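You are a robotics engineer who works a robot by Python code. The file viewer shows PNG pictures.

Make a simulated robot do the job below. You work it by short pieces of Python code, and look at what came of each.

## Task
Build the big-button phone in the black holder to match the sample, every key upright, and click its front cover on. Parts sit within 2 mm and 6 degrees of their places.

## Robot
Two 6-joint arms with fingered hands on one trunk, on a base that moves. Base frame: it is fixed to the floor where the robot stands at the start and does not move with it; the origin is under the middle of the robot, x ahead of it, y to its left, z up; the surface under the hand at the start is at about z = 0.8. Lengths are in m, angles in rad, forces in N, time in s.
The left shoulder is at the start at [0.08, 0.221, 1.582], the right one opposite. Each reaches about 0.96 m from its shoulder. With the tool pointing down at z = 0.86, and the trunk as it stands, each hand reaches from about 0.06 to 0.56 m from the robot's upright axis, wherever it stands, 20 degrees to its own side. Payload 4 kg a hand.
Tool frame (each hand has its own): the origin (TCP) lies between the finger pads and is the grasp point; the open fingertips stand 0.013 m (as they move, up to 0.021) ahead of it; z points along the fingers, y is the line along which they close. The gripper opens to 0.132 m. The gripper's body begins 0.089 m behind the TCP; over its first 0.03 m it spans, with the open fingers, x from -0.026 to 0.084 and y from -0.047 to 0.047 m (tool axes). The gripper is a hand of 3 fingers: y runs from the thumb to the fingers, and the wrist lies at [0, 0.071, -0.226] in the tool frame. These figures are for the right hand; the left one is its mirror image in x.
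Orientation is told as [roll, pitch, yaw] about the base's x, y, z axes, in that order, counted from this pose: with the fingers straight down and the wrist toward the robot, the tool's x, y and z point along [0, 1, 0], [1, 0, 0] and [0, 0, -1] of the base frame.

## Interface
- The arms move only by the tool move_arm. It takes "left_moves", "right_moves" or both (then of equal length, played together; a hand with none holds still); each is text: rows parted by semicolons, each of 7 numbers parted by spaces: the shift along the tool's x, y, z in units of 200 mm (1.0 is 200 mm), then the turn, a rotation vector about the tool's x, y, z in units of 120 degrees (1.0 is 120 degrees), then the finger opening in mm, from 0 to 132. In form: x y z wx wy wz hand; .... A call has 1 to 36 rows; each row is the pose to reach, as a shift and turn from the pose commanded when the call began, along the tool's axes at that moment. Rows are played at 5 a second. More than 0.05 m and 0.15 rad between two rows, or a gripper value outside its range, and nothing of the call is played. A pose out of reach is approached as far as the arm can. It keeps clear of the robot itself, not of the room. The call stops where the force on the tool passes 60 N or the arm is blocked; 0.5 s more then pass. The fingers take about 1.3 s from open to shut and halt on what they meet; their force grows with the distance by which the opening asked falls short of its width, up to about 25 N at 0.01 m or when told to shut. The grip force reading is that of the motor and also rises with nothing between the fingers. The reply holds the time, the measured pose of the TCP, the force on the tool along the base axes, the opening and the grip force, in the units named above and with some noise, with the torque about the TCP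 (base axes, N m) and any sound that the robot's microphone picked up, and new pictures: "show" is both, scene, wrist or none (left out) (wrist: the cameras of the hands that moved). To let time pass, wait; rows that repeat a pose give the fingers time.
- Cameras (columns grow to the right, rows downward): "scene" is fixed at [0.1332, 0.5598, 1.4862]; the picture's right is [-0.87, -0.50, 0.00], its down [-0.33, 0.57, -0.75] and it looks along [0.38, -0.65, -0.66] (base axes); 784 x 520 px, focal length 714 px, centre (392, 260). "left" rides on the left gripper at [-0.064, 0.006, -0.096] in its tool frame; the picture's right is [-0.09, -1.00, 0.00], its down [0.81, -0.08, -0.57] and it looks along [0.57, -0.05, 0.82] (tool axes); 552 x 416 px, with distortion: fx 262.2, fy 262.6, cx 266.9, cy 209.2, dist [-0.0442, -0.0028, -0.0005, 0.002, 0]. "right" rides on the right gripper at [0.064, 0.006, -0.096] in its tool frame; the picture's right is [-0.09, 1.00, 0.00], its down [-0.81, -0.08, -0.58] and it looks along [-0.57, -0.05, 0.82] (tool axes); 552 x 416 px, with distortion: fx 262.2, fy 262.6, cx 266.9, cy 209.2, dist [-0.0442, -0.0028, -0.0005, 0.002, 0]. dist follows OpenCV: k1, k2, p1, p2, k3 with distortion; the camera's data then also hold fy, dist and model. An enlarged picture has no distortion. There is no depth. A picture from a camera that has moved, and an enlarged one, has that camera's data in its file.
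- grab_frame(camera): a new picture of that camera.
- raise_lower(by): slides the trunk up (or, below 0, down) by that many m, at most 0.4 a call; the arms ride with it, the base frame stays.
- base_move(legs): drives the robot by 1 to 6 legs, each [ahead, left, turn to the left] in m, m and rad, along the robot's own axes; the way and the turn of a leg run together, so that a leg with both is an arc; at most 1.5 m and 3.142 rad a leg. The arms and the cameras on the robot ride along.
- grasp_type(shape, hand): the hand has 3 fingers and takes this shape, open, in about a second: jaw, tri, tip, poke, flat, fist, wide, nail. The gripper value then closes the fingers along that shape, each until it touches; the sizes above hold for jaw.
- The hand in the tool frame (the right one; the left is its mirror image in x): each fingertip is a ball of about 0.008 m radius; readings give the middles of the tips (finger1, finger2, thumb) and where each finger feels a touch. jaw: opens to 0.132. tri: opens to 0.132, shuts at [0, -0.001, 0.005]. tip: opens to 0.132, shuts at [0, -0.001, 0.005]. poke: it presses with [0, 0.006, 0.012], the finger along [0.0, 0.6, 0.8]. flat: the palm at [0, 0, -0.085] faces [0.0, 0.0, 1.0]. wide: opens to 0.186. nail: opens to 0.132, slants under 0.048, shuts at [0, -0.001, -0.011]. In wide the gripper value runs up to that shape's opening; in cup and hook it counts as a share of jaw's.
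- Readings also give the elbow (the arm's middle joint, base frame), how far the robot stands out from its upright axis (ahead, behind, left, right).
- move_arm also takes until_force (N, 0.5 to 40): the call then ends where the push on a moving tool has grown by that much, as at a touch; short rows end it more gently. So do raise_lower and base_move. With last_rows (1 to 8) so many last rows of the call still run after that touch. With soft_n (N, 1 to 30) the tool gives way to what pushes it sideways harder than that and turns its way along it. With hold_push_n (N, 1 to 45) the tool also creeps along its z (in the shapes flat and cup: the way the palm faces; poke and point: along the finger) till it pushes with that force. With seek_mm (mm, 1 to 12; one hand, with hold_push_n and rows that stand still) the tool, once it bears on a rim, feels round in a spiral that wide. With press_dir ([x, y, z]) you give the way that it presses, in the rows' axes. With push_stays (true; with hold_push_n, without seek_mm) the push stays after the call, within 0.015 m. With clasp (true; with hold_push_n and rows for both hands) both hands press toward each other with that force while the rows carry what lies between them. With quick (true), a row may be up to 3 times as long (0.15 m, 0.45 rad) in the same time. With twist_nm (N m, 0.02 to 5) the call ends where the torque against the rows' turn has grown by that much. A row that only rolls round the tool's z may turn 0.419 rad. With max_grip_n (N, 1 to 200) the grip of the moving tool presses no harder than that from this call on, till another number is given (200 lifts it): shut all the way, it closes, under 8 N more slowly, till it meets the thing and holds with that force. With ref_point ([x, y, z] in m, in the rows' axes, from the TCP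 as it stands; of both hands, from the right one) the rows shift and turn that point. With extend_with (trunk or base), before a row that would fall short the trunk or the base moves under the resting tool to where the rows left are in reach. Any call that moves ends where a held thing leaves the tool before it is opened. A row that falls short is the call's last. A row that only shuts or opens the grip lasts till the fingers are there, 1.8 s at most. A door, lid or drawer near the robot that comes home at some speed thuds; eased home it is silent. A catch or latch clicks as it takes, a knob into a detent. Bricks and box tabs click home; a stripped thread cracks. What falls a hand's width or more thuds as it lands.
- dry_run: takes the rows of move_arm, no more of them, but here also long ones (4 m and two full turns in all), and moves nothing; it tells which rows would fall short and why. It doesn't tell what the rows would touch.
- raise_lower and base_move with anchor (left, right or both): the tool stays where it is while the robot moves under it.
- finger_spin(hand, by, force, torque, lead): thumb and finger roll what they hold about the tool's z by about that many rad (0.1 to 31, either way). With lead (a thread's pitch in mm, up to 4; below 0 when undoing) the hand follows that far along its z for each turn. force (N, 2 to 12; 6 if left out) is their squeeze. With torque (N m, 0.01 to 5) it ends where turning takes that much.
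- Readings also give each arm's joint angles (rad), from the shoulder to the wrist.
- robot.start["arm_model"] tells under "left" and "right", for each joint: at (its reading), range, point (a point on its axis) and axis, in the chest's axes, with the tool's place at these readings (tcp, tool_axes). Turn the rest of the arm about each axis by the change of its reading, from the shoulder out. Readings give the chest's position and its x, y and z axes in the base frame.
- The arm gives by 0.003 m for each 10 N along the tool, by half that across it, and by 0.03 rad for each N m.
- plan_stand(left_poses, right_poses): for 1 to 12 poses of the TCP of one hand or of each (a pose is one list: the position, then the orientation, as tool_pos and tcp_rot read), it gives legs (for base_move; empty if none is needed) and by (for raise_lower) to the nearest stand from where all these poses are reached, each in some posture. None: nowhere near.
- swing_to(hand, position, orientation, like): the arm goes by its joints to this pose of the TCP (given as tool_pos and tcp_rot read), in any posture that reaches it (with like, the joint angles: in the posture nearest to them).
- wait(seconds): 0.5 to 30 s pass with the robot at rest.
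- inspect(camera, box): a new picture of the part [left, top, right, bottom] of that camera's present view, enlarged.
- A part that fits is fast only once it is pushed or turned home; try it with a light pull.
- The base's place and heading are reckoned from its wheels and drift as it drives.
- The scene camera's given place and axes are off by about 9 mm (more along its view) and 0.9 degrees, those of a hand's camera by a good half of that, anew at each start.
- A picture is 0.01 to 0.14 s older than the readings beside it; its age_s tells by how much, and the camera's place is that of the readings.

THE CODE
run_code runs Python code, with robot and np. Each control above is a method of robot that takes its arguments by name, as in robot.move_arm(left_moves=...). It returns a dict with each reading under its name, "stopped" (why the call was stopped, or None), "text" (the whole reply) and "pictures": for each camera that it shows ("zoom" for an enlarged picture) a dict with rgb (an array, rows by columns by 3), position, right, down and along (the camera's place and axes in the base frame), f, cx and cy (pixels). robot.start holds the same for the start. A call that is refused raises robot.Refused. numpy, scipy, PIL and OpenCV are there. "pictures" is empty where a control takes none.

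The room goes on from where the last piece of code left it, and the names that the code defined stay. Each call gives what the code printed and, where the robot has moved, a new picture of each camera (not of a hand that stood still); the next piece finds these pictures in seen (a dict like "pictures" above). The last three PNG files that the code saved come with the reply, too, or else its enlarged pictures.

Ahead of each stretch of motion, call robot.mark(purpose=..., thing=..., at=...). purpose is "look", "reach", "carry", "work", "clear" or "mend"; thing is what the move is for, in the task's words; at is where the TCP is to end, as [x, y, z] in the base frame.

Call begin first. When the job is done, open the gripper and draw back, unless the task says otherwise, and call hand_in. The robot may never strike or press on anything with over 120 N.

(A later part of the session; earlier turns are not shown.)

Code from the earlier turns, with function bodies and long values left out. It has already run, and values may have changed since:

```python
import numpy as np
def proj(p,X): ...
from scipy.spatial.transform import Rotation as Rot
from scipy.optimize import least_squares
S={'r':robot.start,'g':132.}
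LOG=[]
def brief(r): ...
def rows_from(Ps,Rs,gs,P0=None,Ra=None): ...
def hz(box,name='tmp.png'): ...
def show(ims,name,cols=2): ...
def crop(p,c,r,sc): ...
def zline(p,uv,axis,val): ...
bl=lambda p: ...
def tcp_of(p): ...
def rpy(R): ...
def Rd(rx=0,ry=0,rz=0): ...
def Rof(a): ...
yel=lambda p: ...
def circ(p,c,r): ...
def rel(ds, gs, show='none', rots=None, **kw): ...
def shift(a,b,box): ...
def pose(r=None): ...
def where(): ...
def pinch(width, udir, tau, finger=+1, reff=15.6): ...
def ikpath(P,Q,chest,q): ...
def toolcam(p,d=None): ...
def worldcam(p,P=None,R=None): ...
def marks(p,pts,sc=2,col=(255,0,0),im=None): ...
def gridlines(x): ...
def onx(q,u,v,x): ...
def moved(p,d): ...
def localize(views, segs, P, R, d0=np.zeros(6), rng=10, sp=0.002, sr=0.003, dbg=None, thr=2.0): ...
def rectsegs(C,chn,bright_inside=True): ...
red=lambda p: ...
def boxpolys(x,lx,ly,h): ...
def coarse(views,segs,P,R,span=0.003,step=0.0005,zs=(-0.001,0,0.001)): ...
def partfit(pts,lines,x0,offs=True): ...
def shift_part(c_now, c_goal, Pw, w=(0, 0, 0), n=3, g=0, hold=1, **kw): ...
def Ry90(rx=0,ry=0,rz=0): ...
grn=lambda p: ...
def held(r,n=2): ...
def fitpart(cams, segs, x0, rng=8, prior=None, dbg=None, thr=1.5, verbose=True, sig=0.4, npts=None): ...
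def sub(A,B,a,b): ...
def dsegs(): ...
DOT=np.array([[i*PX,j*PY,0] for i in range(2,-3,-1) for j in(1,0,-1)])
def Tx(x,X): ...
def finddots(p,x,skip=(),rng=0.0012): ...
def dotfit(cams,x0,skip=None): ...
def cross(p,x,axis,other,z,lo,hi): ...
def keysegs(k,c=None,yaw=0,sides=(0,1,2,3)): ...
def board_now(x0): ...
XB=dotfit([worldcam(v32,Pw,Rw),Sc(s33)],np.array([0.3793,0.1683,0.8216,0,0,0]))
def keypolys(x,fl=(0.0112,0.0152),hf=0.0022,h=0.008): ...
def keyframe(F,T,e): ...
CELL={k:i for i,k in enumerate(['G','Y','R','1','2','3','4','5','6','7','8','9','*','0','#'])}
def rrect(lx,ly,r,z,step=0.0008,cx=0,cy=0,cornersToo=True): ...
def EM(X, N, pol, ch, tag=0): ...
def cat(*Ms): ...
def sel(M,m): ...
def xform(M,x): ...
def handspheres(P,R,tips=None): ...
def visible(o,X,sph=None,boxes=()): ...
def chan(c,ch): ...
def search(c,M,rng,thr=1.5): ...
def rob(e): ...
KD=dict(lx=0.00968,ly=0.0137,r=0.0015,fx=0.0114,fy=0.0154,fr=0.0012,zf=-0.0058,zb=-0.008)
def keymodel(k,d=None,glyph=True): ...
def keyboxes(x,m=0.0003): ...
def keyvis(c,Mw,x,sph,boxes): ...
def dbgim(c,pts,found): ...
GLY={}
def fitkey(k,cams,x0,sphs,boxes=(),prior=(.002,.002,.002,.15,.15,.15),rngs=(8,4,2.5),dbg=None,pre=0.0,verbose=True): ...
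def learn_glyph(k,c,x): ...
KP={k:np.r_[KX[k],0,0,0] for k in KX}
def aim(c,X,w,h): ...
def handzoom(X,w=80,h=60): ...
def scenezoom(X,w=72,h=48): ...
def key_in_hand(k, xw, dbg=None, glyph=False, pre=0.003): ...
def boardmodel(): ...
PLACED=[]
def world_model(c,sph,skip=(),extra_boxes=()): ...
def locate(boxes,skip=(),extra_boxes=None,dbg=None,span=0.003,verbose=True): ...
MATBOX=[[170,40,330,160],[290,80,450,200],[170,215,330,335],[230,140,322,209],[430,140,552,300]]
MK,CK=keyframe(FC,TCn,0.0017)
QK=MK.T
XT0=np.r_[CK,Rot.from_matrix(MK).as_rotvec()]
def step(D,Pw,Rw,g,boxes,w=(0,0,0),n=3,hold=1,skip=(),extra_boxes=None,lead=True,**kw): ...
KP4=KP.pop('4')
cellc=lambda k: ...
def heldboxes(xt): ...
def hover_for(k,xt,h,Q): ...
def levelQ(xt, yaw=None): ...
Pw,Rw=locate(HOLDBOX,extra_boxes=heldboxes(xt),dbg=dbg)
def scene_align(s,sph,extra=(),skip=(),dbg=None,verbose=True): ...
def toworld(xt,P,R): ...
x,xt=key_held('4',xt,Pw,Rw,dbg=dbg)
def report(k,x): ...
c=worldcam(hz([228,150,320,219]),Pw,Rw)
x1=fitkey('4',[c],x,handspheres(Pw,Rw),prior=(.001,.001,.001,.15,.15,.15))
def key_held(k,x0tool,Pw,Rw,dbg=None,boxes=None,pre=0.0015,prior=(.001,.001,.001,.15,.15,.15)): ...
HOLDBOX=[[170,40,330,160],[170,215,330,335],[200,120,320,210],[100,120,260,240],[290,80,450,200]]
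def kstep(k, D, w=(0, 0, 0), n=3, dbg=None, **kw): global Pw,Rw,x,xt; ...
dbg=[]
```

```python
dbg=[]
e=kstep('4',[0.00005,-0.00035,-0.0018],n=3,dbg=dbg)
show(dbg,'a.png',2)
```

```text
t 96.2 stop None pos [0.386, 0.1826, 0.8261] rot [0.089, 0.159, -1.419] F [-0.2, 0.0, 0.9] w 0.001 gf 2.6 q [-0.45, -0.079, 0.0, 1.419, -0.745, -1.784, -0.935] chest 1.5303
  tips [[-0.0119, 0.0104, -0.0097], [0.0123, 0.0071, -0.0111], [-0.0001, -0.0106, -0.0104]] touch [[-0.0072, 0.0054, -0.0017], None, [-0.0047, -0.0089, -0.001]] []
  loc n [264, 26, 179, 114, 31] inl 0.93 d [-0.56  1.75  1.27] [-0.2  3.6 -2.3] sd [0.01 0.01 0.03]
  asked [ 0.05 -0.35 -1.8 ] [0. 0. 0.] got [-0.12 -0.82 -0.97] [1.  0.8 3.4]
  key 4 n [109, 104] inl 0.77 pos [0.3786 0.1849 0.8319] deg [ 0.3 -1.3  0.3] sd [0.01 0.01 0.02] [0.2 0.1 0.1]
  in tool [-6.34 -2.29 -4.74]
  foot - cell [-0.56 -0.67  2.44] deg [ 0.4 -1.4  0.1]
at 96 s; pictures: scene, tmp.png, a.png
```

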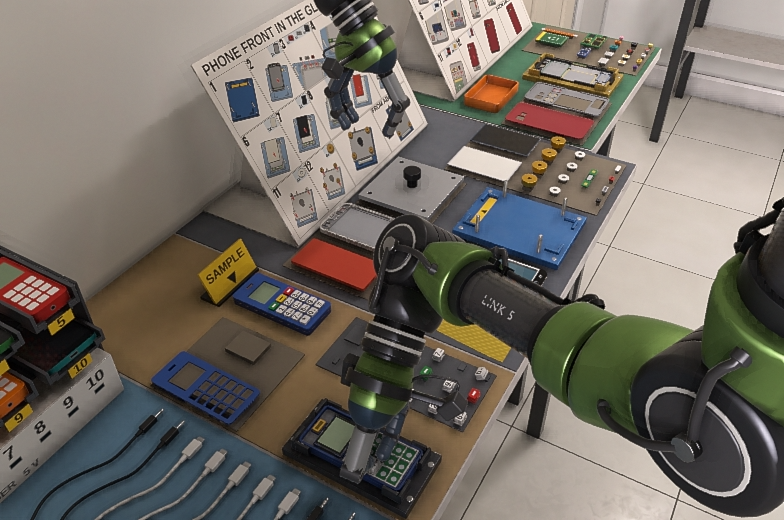

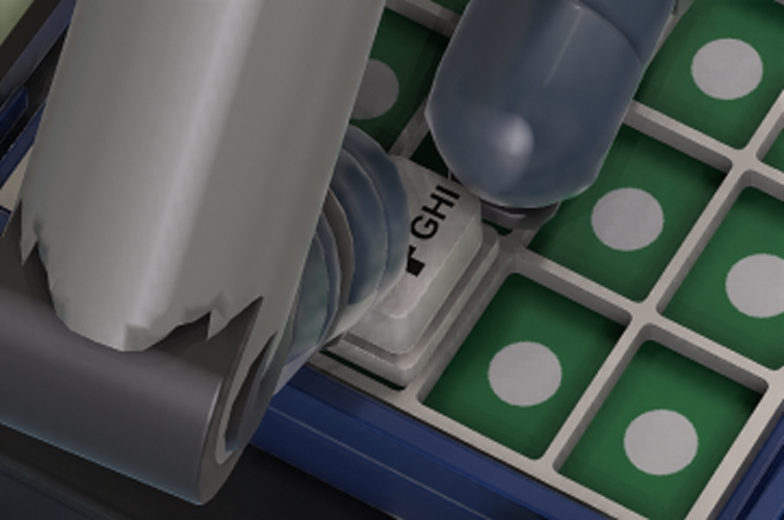

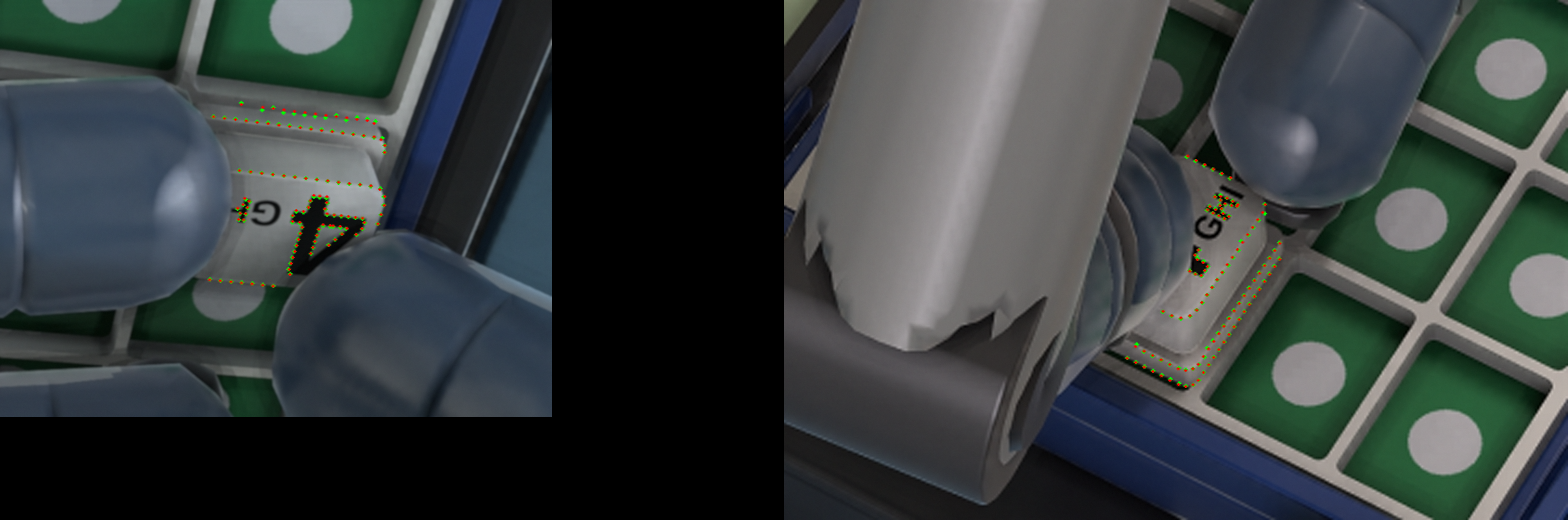

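```python
dbg=[]
e=kstep('4',[0.00055,0.0006,0.0],n=3,dbg=dbg,lead=False)
show(dbg,'a.png',2)
```

```text
t 97.1 stop None pos [0.388, 0.1843, 0.8264] rot [0.089, 0.159, -1.419] F [-0.3, 0.3, 0.1] w 0.001 gf 2.2 q [-0.445, -0.077, 0.0, 1.414, -0.745, -1.778, -0.935] chest 1.5303
  tips [[-0.0119, 0.0104, -0.0097], [0.0123, 0.0071, -0.0111], [-0.0001, -0.0106, -0.0104]] touch [[-0.0072, 0.0048, -0.0022], None, [-0.0047, -0.0091, -0.0009]] []
  loc n [265, 41, 179, 115, 30] inl 0.96 d [-1.89  0.82 -0.13] [-1.9  2.3 -4.1] sd [0.01 0.01 0.02]
  asked [0.55 0.6  0.  ] [0. 0. 0.] got [ 0.67  0.77 -1.1 ] [-1.7 -1.3 -1.9]
  key 4 n [109, 95] inl 0.73 pos [0.3794 0.1858 0.8303] deg [ 0.6 -1.1  0.4] sd [0.01 0.01 0.02] [0.2 0.1 0.1]
  in tool [-6.14 -2.31 -4.28]
  foot - cell [0.29 0.28 0.9 ] deg [ 0.7 -1.2  0.2]
at 97 s; pictures: scene, tmp.png, a.png
```

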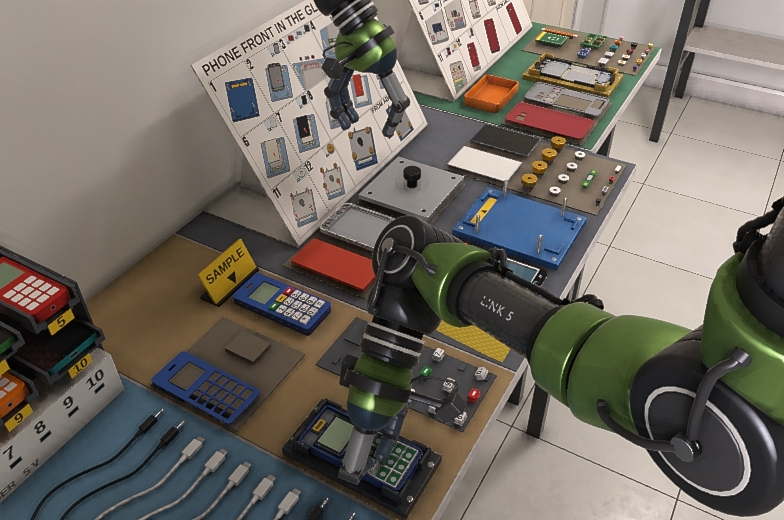

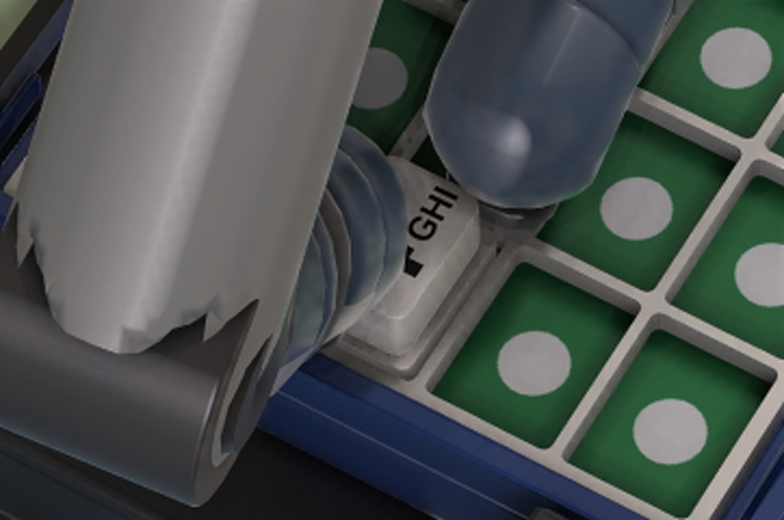

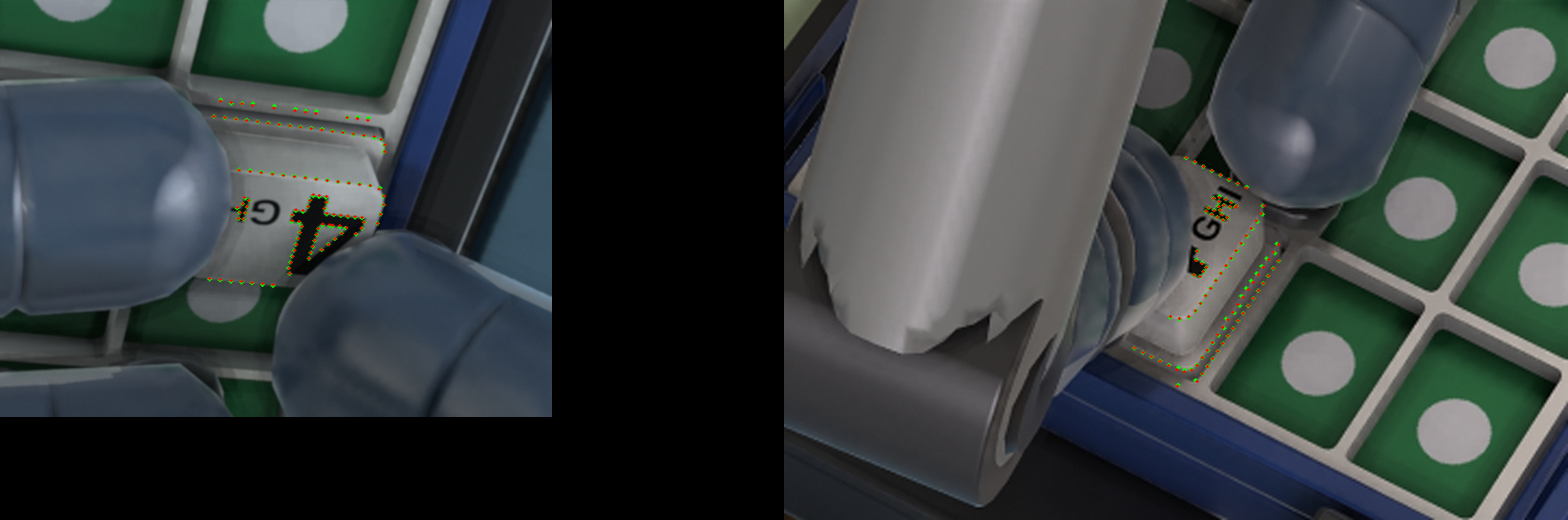

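```python
Mk=Rot.from_rotvec(xt[3:]).as_matrix();ey=Mk[:,1];print('key axes in tool',Mk.T.round(3))
def gripframe(ey,roll):
    az=np.array([0,0,-1.]);az-=ey*(ey@az);az/=np.linalg.norm(az);ex=np.cross(ey,az)
    az2=az*np.cos(roll)+ex*np.sin(roll);return np.array([np.cross(ey,az2),ey,az2]).T
EY=ey.copy();M0_=gripframe(EY,0);print('present roll',np.degrees(np.arcsin(Mk[:,2]@M0_[:,0])))
def set_grip(roll,depth=0.0):
    global XT0,QK,CK
    M=gripframe(EY,np.radians(roll));mid=MID.copy()
    CK=mid+M[:,2]*(EDEPTH+depth);QK=M.T;XT0=np.r_[CK,Rot.from_matrix(M).as_rotvec()]
EDEPTH=0.0019;MID=xt[:3]-Mk[:,2]*EDEPTH
set_grip(5.5,0.0002);print(QK.round(3),CK*1e3)
def bezpath(C,Ra,Rb,n,r0=0.0,r1=1.0):
    C=np.array(C)
    def bez(t):
        c=C.copy()
        while len(c)>1:c=c[:-1]*(1-t)+c[1:]*t
        return c[0]
    T=np.linspace(0,1,200);B=np.array([bez(t) for t in T]);L=np.r_[0,np.cumsum(np.linalg.norm(np.diff(B,axis=0),axis=1))]
    w=Rot.from_matrix(Ra.T@Rb).as_rotvec();Ps=[];Rs=[]
    for i in range(1,n+1):
        u=i/n;s=u-np.sin(2*np.pi*u)/(2*np.pi)*0.92;Ps.append(bez(np.interp(s*L[-1],L,T)))
        v=np.clip((u-r0)/(r1-r0),0,1);Rs.append(Ra@Rot.from_rotvec(w*(0.5-0.5*np.cos(np.pi*v))).as_matrix())
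    return Ps,Rs
def play(Ps,Rs,gs,dry=False,**kw):
    rows=rows_from(Ps,Rs,gs,Pw,Rw)
    if dry:
        d=robot.dry_run(left_moves=rows);print(d['text'].split('\n')[0]);return d['text'].startswith('every row')
    r=robot.move_arm(left_moves=rows,show='none',**kw);S['r']=r;S['g']=gs[-1];LOG.append(r);brief(r);return r
def grip_pose(k):
    X=KP[k];M=Rot.from_rotvec(X[3:]).as_matrix();Q=M@QK;return X[:3]-Q@CK,Q
def path_to_key(k,h=0.007,g0=5.5,g1=9,n=12):
    Pg,Q=grip_pose(k);Ph=Pg+[0,0,h]
    C=[Pw,Pw+[0,0,0.022],Pw+[0,-0.01,0.026],np.r_[Ph[:2]+[0,0.02],0.85],Ph+[0,0,0.016],Ph]
    Ps,Rs=bezpath(C,Rw,Q,n,0.2,0.85)
    gs=[g0 if i<3 else g1 for i in range(n)]
    return [Pw]+Ps+[Ps[-1]],[Rw]+Rs+[Q],[g0]+gs+[g1]
Ps,Rs,gs=path_to_key('7');print(np.round(Ps,4))
ok=play(Ps,Rs,gs,dry=True)
if ok:
    robot.mark(purpose='clear',thing='key 4',at=[float(v) for v in Pw+[0,0,0.01]])
    r=play(Ps[:1],Rs[:1],gs[:1])
    robot.mark(purpose='reach',thing='key 7',at=[float(v) for v in grip_pose('7')[0]])
    r=play(Ps[1:],Rs[1:],gs[1:])
    KP['4']=np.r_[cellc('4'),XB[3:]];PLACED.append('4')
    dbg=[];Pw,Rw=locate(MATBOX,dbg=None)
    print('err',((Pw-Ps[-1])*1e3).round(2),(Rot.from_matrix(Rw@Rs[-1].T).as_rotvec()*1e3).round(1))
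    s=scenezoom(cellc('4'),90,60);c=worldcam(hz([228,140,320,209]),Pw,Rw)
    show([s,c],'a.png',2)
```

```text
key axes in tool [[ 0.99   0.135  0.045]
 [ 0.127 -0.98   0.156]
 [ 0.065 -0.148 -0.987]]
present roll 2.5857860130296646
[[ 0.985  0.143  0.095]
 [ 0.127 -0.98   0.156]
 [ 0.115 -0.141 -0.983]] [-6.0203 -2.3225 -4.4725]
[[ 0.3861  0.1851  0.8263]
 [ 0.3861  0.1851  0.8284]
 [ 0.3862  0.1836  0.8345]
 [ 0.3871  0.1728  0.8419]
 [ 0.3891  0.1515  0.8457]
 [ 0.3919  0.1227  0.8469]
 [ 0.395   0.0897  0.846 ]
 [ 0.3981  0.0569  0.8432]
 [ 0.4007  0.0284  0.8386]
 [ 0.4025  0.0075  0.8326]
 [ 0.4033 -0.0037  0.8254]
 [ 0.4034 -0.0064  0.8198]
 [ 0.4034 -0.0066  0.8177]
 [ 0.4034 -0.0066  0.8177]]
every row is in reach
t 98.2 stop None pos [0.3879, 0.1844, 0.8264] rot [0.089, 0.159, -1.419] F [0.4, 0.8, 0.0] w 0.0066 gf 0.1 q [-0.445, -0.077, 0.0, 1.414, -0.745, -1.778, -0.935] chest 1.5303
t 101.1 stop None pos [0.4073, -0.0079, 0.8158] rot [0.124, 0.14, -1.42] F [-0.7, 0.2, 0.1] w 0.0081 gf 0.0 q [-0.817, 0.304, 0.0, 0.913, -0.55, -1.868, -0.546] chest 1.5306
  loc n [29, 435, 266, 111, 526] inl 0.84 d [-1.38 -0.58  1.36] [ 1.8 -0.5 -1.3] sd [0.01 0.01 0.02]
err [ 2.51 -1.92 -0.51] [ 1.1 -8.3  3.8]
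at 101 s; pictures: scene, left, tmp.png, a.png
```

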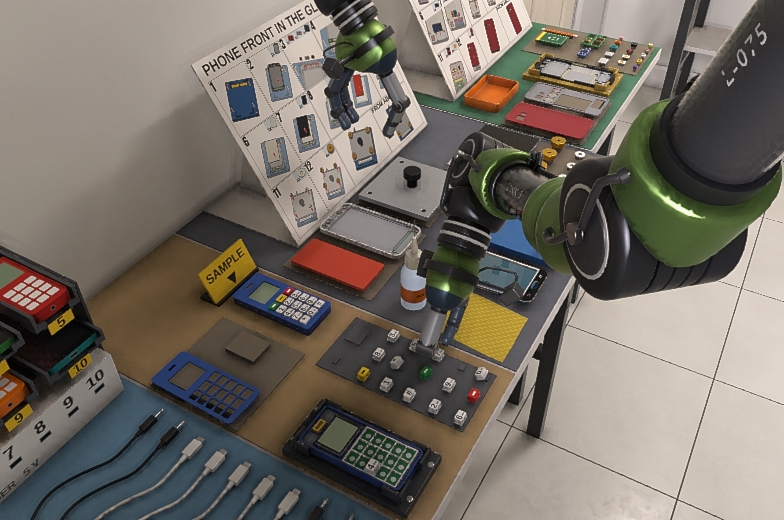

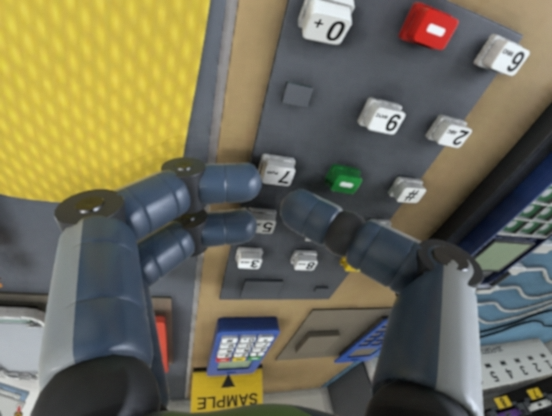

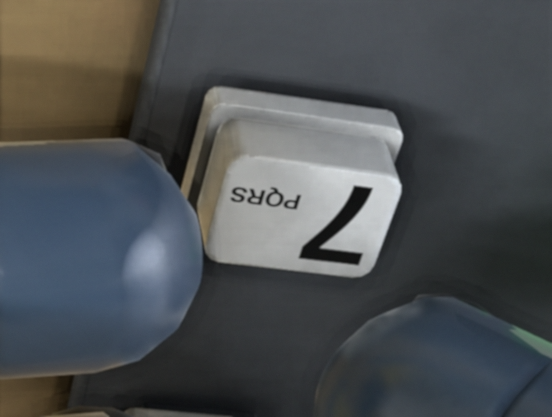

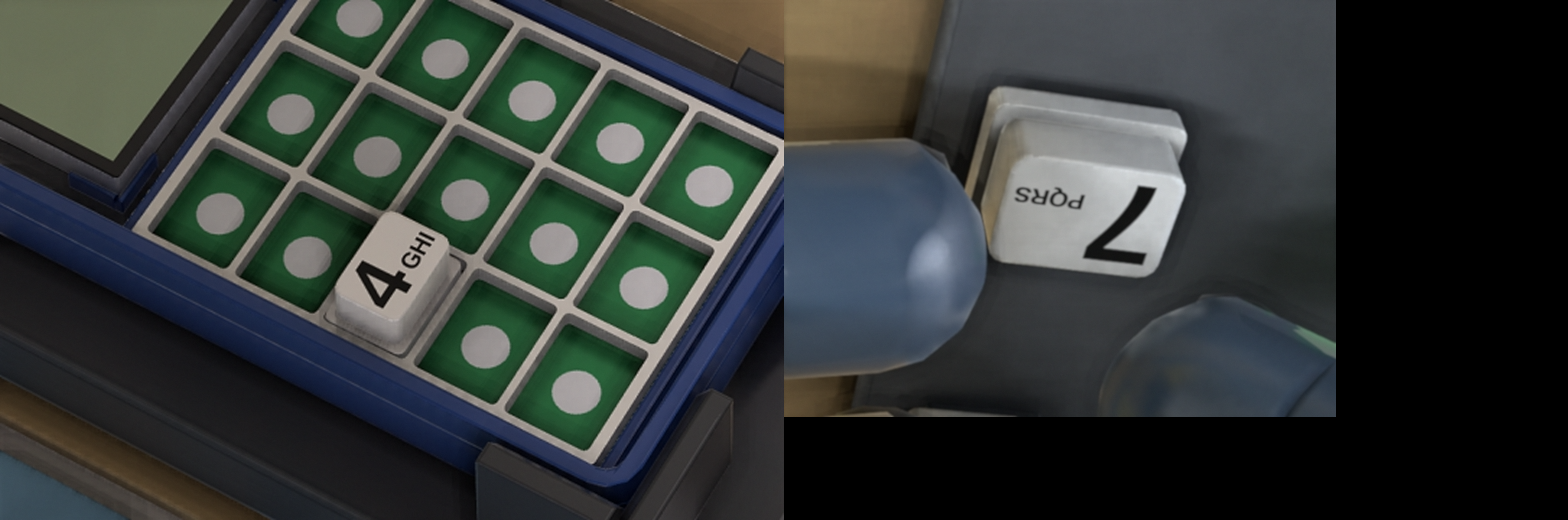

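```python
ERR=[('p2m','7',Pw-Ps[-1],Rot.from_matrix(Rw@Rs[-1].T).as_rotvec())]
def nearboxes(k,X,r=0.03):return [b for kk,v in KP.items() if kk!=k and np.linalg.norm(v[:3]-X[:3])<r for b in keyboxes(v)]
def check_placed(k,dbg=None,hand=False):
    X=KP[k];s=scenezoom(X[:3]-[0,0,.003],60,40);sp=handspheres(Pw,Rw)
    M=keymodel(k);old=dict(KD)
    KD['zb']=KD['zf']   # the flange's foot is hidden in the cell
    try:y=fitkey(k,[s],X,[sp[1]],nearboxes(k,X),prior=(.001,.001,.0005,.1,.1,.1),rngs=(10,5,3),dbg=dbg)
    finally:KD.update(old)
    print('  placed',k,'top - seat',((y[:3]-cellc(k))*1e3).round(2),'deg',np.degrees(y[3:]-XB[3:]).round(1));return y
def see_key(k,dbg=None,pre=0.0):
    X=KP[k];c=handzoom(X[:3]-[0,0,.003],92,69);c=worldcam(c,Pw,Rw);sp=handspheres(Pw,Rw)
    s=scenezoom(X[:3]-[0,0,.004],60,40)
    y=fitkey(k,[c,s],X,sp,nearboxes(k,X),prior=(.001,.001,.0003,.03,.03,.1),dbg=dbg,pre=pre)
    if k not in GLY:print('  glyph pts',learn_glyph(k,c,y))
    return y
def in_tool(X):return np.r_[Rw.T@(X[:3]-Pw),Rot.from_matrix(Rw.T@Rot.from_rotvec(X[3:]).as_matrix()).as_rotvec()]
def down_to_key(k,n=3,g=9,bias=(0,0,0)):
    global Pw,Rw
    Pg,Q=grip_pose(k);w=Rot.from_matrix(Q@Rw.T).as_rotvec()
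    Pw,Rw=step(Pg-Pw+bias,Pw,Rw,g,MATBOX,w=w,n=n)
    Pg,Q=grip_pose(k);print('  hand - grip pose',((Pw-Pg)*1e3).round(2),np.degrees(Rot.from_matrix(Rw@Q.T).as_rotvec()).round(1));return Pw-Pg
dbg=[]
y=check_placed('4',dbg);KP['4'][:2]=y[:2];KP['4'][5]=y[5]
KP['7']=see_key('7',dbg)
e=down_to_key('7')
show(dbg+[worldcam(hz([228,150,320,219]),Pw,Rw)],'a.png',2)
```

```text
key 4 n [157] inl 0.80 pos [0.3793 0.186  0.8297] deg [-4.9  5.7 -1.7] sd [0.16 0.23 0.43] [0.2 0.2 0.1]
  placed 4 top - seat [0.01 0.31 0.27] deg [-4.8  5.6 -1.9]
  key 7 n [110, 97] inl 0.78 pos [ 0.3967 -0.0057  0.8147] deg [-0.  -0.6  0. ] sd [0.01 0.01 0.02] [0.1 0.1 0.1]
  glyph pts 43
t 101.9 stop None pos [0.4033, -0.005, 0.8113] rot [0.125, 0.141, -1.419] F [-0.1, -0.7, 0.6] w 0.0081 gf 0.1 q [-0.819, 0.298, 0.0, 0.904, -0.546, -1.855, -0.538] chest 1.5306
  tips [[-0.0121, 0.0125, -0.0109], [0.0116, 0.0126, -0.0111], [-0.0003, -0.0143, -0.0119]] touch None []
  loc n [371, 283, 123, 550] inl 0.85 d [-0.38 -0.63  0.53] [ 0.7  0.1 -2.1] sd [0.01 0.01 0.02]
  asked [-2.5   1.95 -6.45] [-1.6 -1.8 -3.2] got [-3.    2.85 -5.33] [-0.  -0.1  0.1]
  hand - grip pose [-0.49  0.91  1.12] [0.1 0.1 0.2]
at 102 s; pictures: scene, left, tmp.png, a.png
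```

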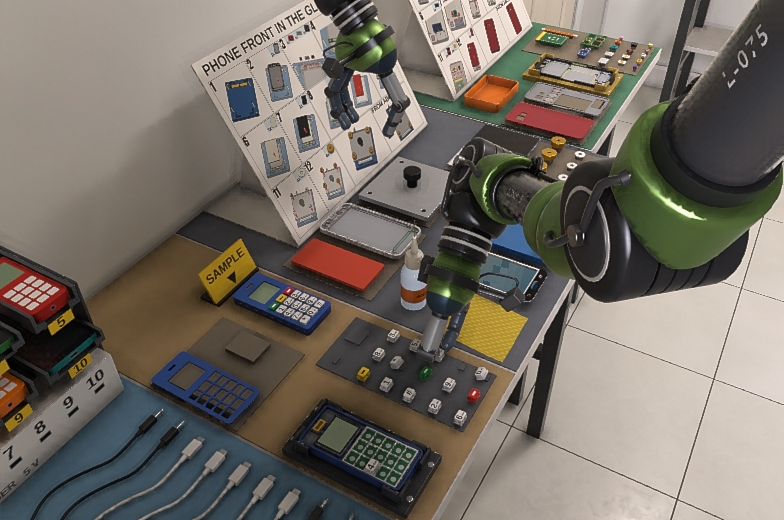

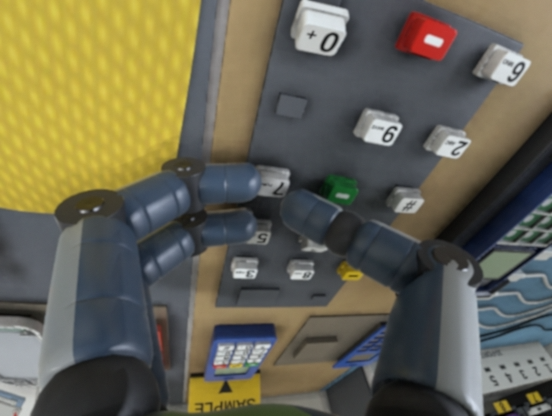

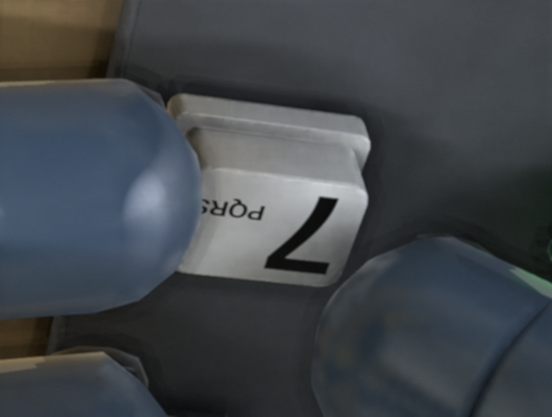

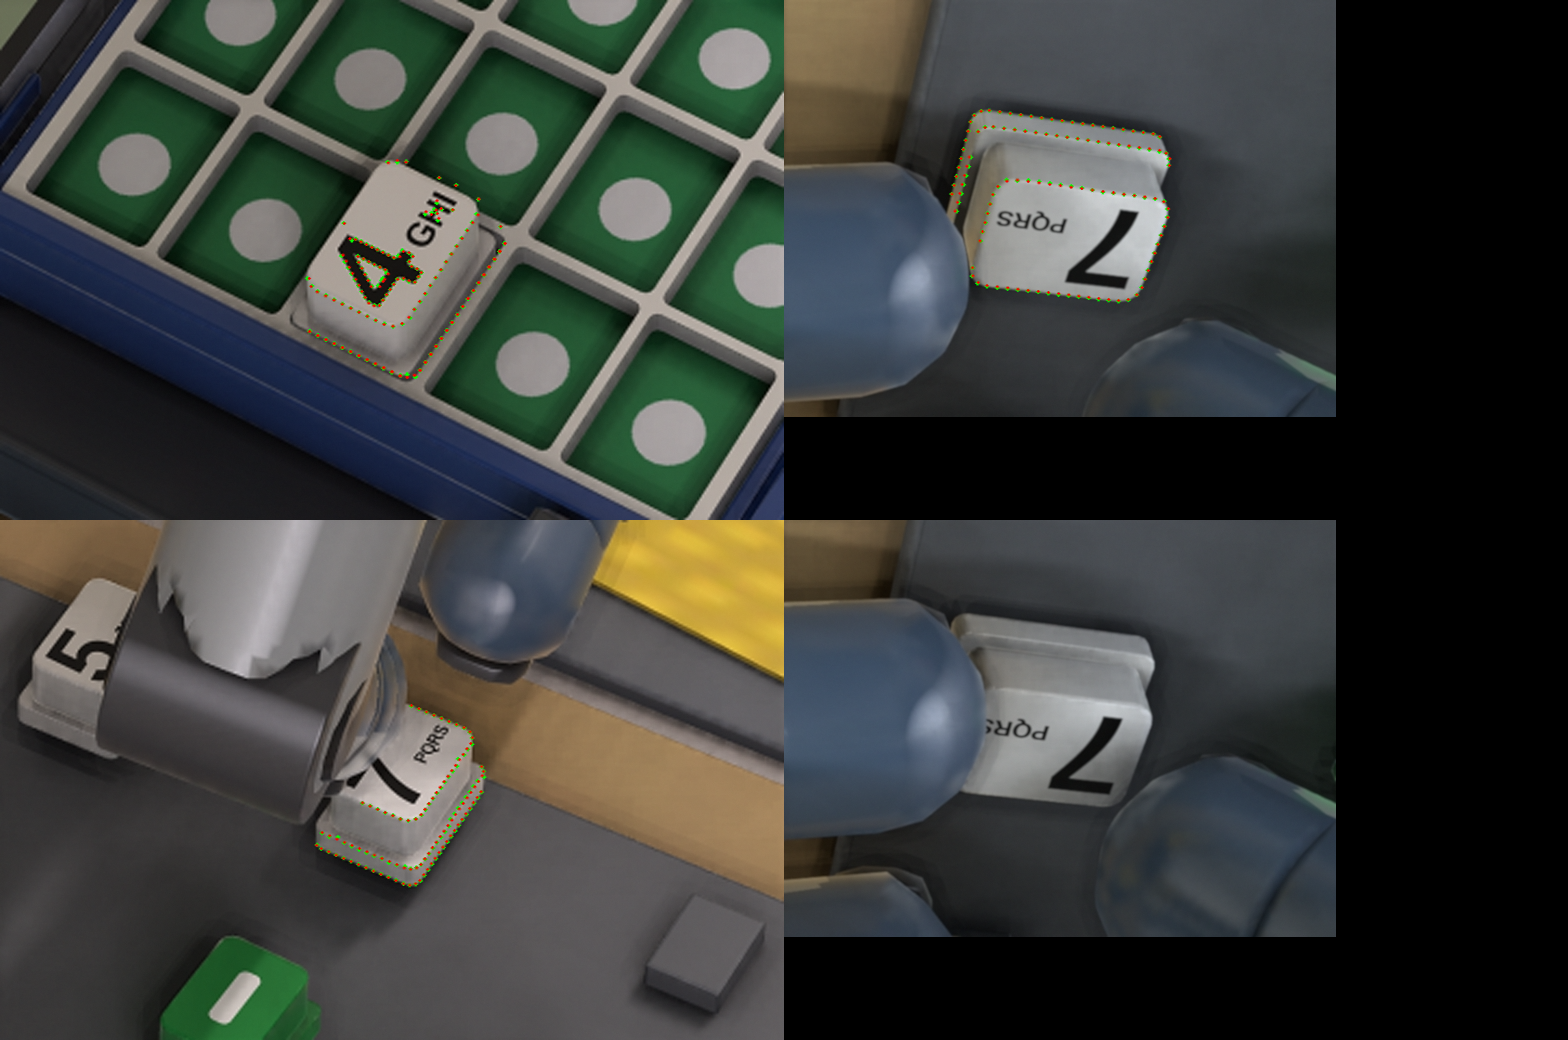

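```python
_keymodel=keymodel
def check_placed(k,dbg=None,hand=False,prior=(.001,.001,.0005,.1,.1,.1)):
    global keymodel
    X=np.r_[cellc(k),XB[3:]];cams=[scenezoom(X[:3]-[0,0,.003],60,40)];sp=handspheres(Pw,Rw);sps=[sp[1]]
    if hand:cams.append(worldcam(handzoom(X[:3]-[0,0,.003],92,69),Pw,Rw));sps.append(sp[0])
    def top(k_,d=None,glyph=True):
        M=_keymodel(k_,d,glyph);return sel(M,(M['tag']==1)|(M['tag']==4))
    keymodel=top
    try:y=fitkey(k,cams,X,sps,nearboxes(k,X),prior=prior,rngs=(12,6,3),dbg=dbg,verbose=False)
    finally:keymodel=_keymodel
    print('  placed',k,'inl %.2f'%S['q'],'top - seat',((y[:3]-cellc(k))*1e3).round(2),'deg',np.degrees(y[3:]-XB[3:]).round(1));return y
dbg=[]
y=check_placed('4',dbg);KP['4']=np.r_[y[:2],cellc('4')[2],XB[3:5],y[5]]
e=down_to_key('7',n=1,bias=np.array([-0.0002,0.0005,0.0001]))
show(dbg,'a.png',1)
```

```text
placed 4 inl 0.81 top - seat [0.26 0.33 0.11] deg [-0.7 -0.9  0.4]
t 102.6 stop None pos [0.4032, -0.0062, 0.8088] rot [0.122, 0.142, -1.419] F [-0.3, 0.6, -0.2] w 0.0081 gf 0.1 q [-0.819, 0.304, 0.0, 0.89, -0.546, -1.848, -0.532] chest 1.5306
  tips [[-0.0121, 0.0125, -0.0109], [0.0116, 0.0126, -0.0111], [-0.0003, -0.0143, -0.0119]] touch None []
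  loc n [339, 291, 119, 540] inl 0.83 d [-0.18 -0.42  1.4 ] [ 0.2 -2.9 -2.8] sd [0.01 0.01 0.02]
  asked [ 0.29 -0.41 -1.02] [-1.6 -1.7 -3.3] got [ 0.1  -0.99 -1.62] [ 0.1  0.  -0.3]
  hand - grip pose [-0.39 -0.08 -0.5 ] [0.1 0.1 0.2]
at 103 s; pictures: scene, tmp.png, a.png
```

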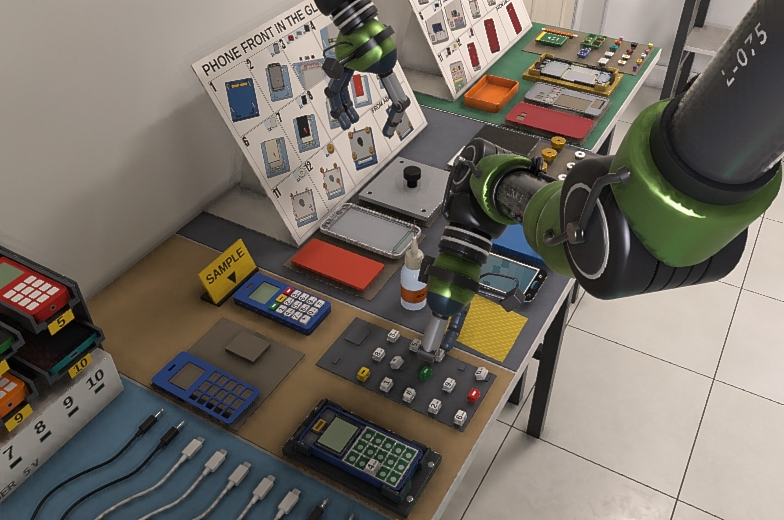

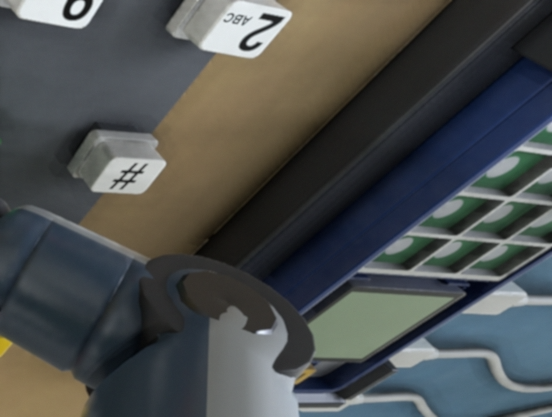

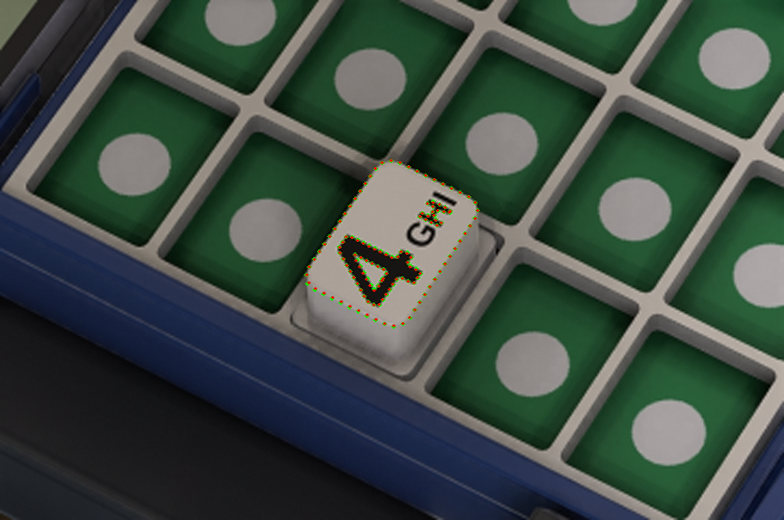

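```python
def shut_on(k,dbg=None):
    global Pw,Rw,x,xt
    r=rel([(0,0,0)],[0],max_grip_n=3);X=KP[k]
    Pw,Rw=locate(MATBOX,skip=[k],extra_boxes=lambda P,R:keyboxes(X))
    x,xt=key_held(k,in_tool(X),Pw,Rw,dbg=dbg)
    ok=held(r) and np.linalg.norm(xt[:3]-CK)<0.002 and np.linalg.norm(x[3:]-X[3:])<0.12
    print('  held',held(r),'ok',ok);return ok
TILT=np.radians([-2.2,-3.0,0])   # the near-left corner of the foot hangs lowest
OFF=np.array([0.0005,-0.0005,0])
def foot_pose(k,xt,foot,tilt):
    # hand pose that puts the held key's foot at cell+foot with this tilt
    Mk=Rot.from_rotvec(tilt).as_matrix()@Rot.from_rotvec(XB[3:]).as_matrix();Q=Mk@Rot.from_rotvec(xt[3:]).as_matrix().T
    top=Tx(XB,DOT[CELL[k]])+foot-Mk@[0,0,KD['zb']];return top-Q@xt[:3],Q
def path_to_cell(k,h=0.0085,n=12,bias=(0,0,0)):
    Ph,Q=foot_pose(k,xt,OFF+[0,0,h],TILT);Ph=Ph+bias;dy=Ph[1]-Pw[1]
    C=[Pw,Pw+[0,0,0.026],np.r_[Pw[:2]+[0,0.005],0.852],np.r_[Ph[:2]-[0,0.2*dy],0.856],Ph+[0,0,0.014],Ph]
    Ps,Rs=bezpath(C,Rw,Q,n,0.2,0.85);return Ps+[Ph],Rs+[Q],[0]*(n+1)
def carry(k,bias=(0,0,0),dbg=None,**kw):
    global Pw,Rw,x,xt
    Ps,Rs,gs=path_to_cell(k,bias=np.array(bias),**kw)
    if not play(Ps,Rs,gs,dry=True):return False
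    robot.mark(purpose='carry',thing='key '+NAME.get(k,k),at=[float(v) for v in foot_pose(k,xt,[0,0,0.001],np.zeros(3))[0]])
    KPold[k]=KP.pop(k);r=play(Ps,Rs,gs);print('  held',held(r),r['left_touch'])
    if not held(r):return False
    Pw,Rw=locate(HOLDBOX,extra_boxes=heldboxes(xt))
    ERR.append(('m2p',k,Pw-Ps[-1],Rot.from_matrix(Rw@Rs[-1].T).as_rotvec()));print('  err',(ERR[-1][2]*1e3).round(2),(ERR[-1][3]*1e3).round(1))
    x,xt=key_held(k,xt,Pw,Rw,dbg=dbg);report(k,x);return True
NAME={'G':'green','Y':'yellow','R':'red','*':'star','#':'hash'};KPold={'4':KP4}
dbg=[]
if shut_on('7',dbg):
    print(np.round(path_to_cell('7')[0],4))
    carry('7',bias=(-0.0004,-0.001,-0.001),dbg=dbg)
show(dbg,'a.png',2)
```

```text
t 103.6 stop None pos [0.4034, -0.006, 0.8093] rot [0.122, 0.142, -1.419] F [-0.2, 0.9, 1.5] w 0.0009 gf 2.6 q [-0.819, 0.304, 0.0, 0.892, -0.546, -1.85, -0.534] chest 1.5306
  tips [[-0.0124, 0.011, -0.0107], [0.0117, 0.0056, -0.0117], [-0.0001, -0.0099, -0.0112]] touch [[-0.0068, 0.0049, -0.0026], None, [-0.004, -0.0073, -0.0017]] []
  loc n [343, 244, 543] inl 0.85 d [-0.15 -0.33  1.33] [-0.  -2.1 -2.2] sd [0.01 0.02 0.02]
  key 7 n [84, 61] inl 0.79 pos [ 0.3966 -0.0061  0.815 ] deg [-0.7 -0.8 -1.1] sd [0.02 0.02 0.03] [0.3 0.1 0.2]
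  in tool [-5.98 -1.83 -4.89]
  held True ok True
[[ 0.4033 -0.0063  0.8128]
 [ 0.4032 -0.0057  0.8192]
 [ 0.4019  0.0015  0.8306]
 [ 0.3984  0.0212  0.8398]
 [ 0.3933  0.0498  0.8456]
 [ 0.3875  0.083   0.8486]
 [ 0.3821  0.1164  0.8493]
 [ 0.3777  0.1456  0.8479]
 [ 0.3748  0.1675  0.8449]
 [ 0.3735  0.1804  0.8405]
 [ 0.3732  0.1848  0.836 ]
 [ 0.3732  0.1852  0.8338]
 [ 0.3732  0.1852  0.8338]]
every row is in reach
t 106.4 stop None pos [0.3748, 0.1861, 0.8325] rot [0.156, 0.106, -1.399] F [0.1, -0.2, 0.0] w 0.0 gf 3.3 q [-0.454, -0.161, 0.0, 1.527, -0.726, -1.747, -0.885] chest 1.5302
  held True [[-0.0068, 0.0061, -0.0021], None, [-0.0048, -0.0082, -0.0005]]
  loc n [184, 31, 210, 149, 7] inl 0.93 d [-1.43  0.24  0.33] [-1.5  3.2 -4. ] sd [0.02 0.01 0.03]
  err [ 0.59  2.13 -0.02] [-2.2  2.7 -8.6]
  key 7 n [89, 52] inl 0.82 pos [0.3666 0.1863 0.8366] deg [ 0.4 -1.6  0.6] sd [0.02 0.02 0.03] [0.4 0.1 0.2]
  in tool [-6.05 -1.46 -4.61]
  foot - cell [0.55 0.74 7.16] deg [ 0.5 -1.7  0.4]
at 106 s; pictures: scene, left, tmp.png, a.png
```

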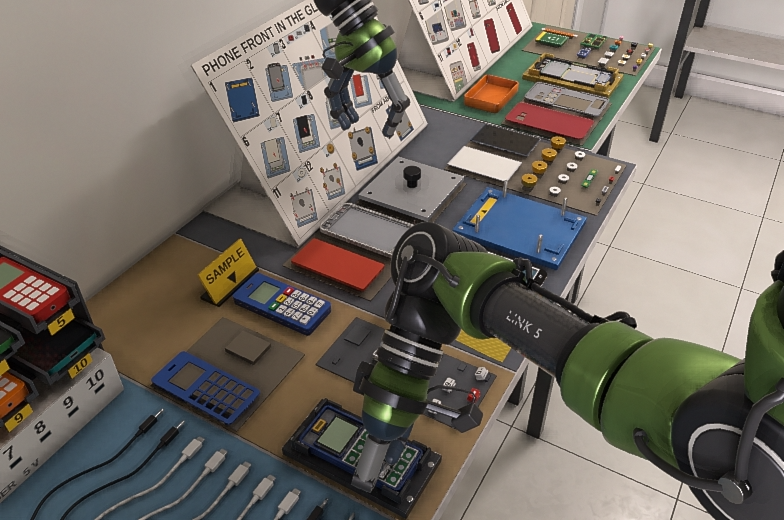

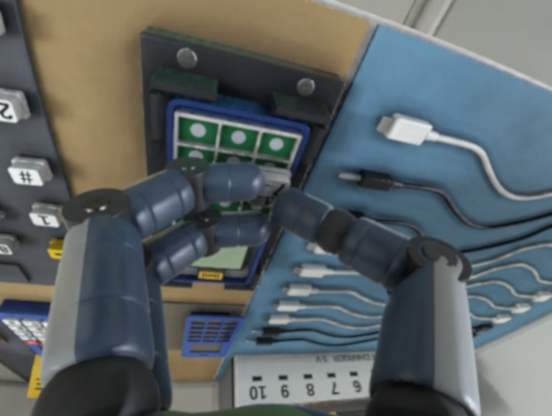

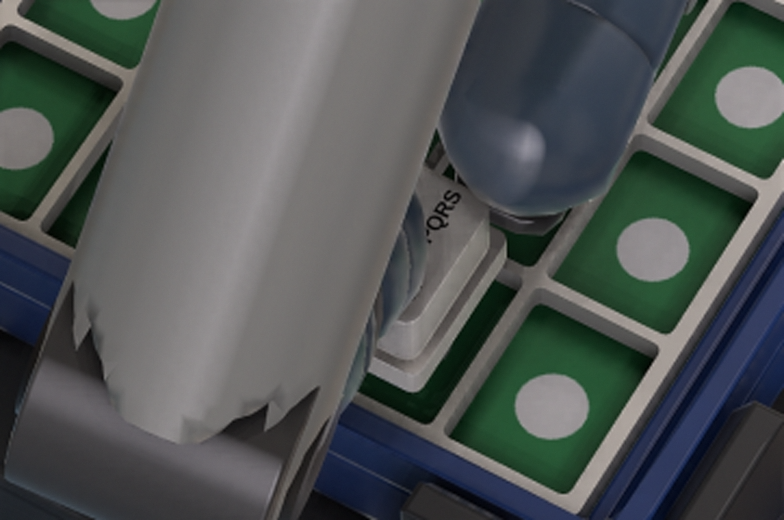

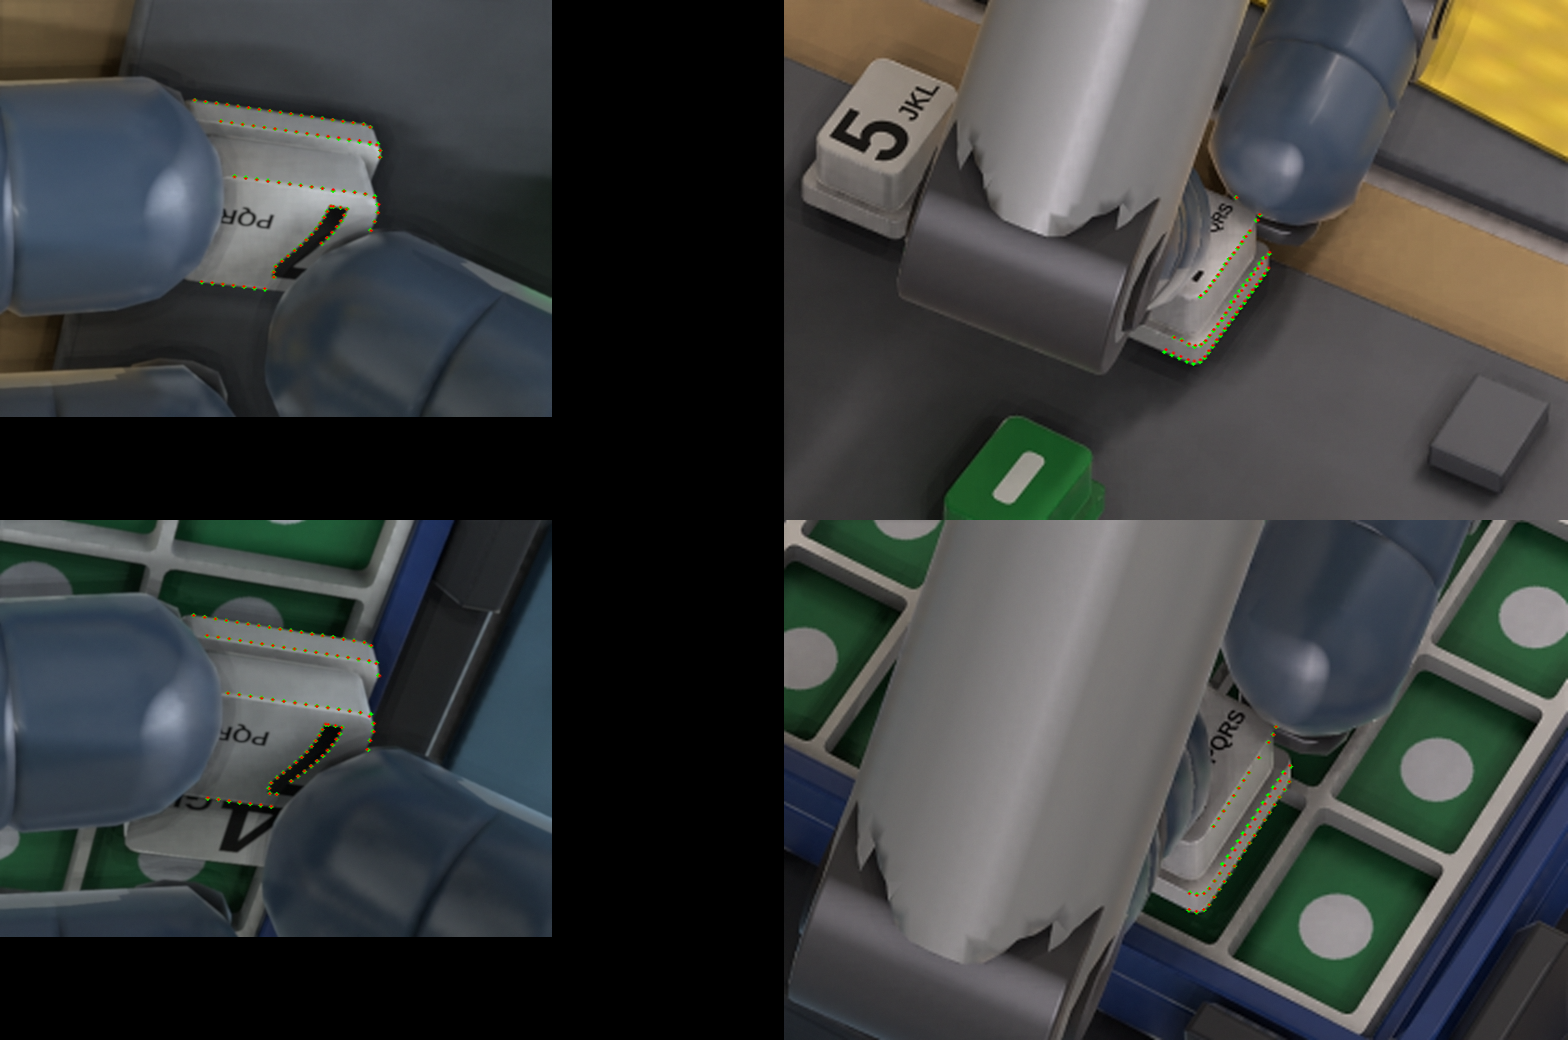

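```python
def kgoto(k,foot,tilt,n=3,dbg=None,**kw):
    e=Tx(x,[0,0,KD['zb']])-Tx(XB,DOT[CELL[k]]);Mk=Rot.from_rotvec(tilt)*Rot.from_rotvec(XB[3:])
    w=(Mk*Rot.from_rotvec(x[3:]).inv()).as_rotvec();return kstep(k,np.array(foot)-e,w,n=n,dbg=dbg,**kw)
dbg=[]
e=kgoto('7',[0.0006,-0.0005,0.0020],np.radians([-2,-3,0]),dbg=dbg)
show(dbg,'a.png',2)
```

```text
t 107.5 stop None pos [0.3751, 0.184, 0.8251] rot [0.171, 0.057, -1.406] F [-0.7, 0.5, 0.2] w 0.0 gf 2.9 q [-0.438, -0.182, 0.0, 1.539, -0.7, -1.691, -0.874] chest 1.5302
  tips [[-0.0124, 0.011, -0.0107], [0.0117, 0.0056, -0.0117], [-0.0001, -0.0099, -0.0112]] touch [[-0.0072, 0.0052, -0.0017], None, [-0.0054, -0.0087, -0.0004]] []
  loc n [127, 21, 173, 118, 10] inl 0.94 d [-2.11  1.28  1.84] [ 3.1  1.1 -0.1] sd [0.02 0.01 0.03]
  asked [-0.05 -1.11 -5.01] [-44.1 -22.2  -8.3] got [-0.38 -1.06 -5.89] [-41.3 -25.   -4.2]
  key 7 n [83, 34] inl 0.84 pos [0.3665 0.1859 0.8301] deg [-5.3 -2.3 -1.7] sd [0.03 0.03 0.04] [0.5 0.2 0.3]
  in tool [-5.67 -1.82 -4.07]
  foot - cell [ 0.56 -0.48  0.69] deg [-5.2 -2.4 -1.9]
at 108 s; pictures: scene, left, tmp.png, a.png
```

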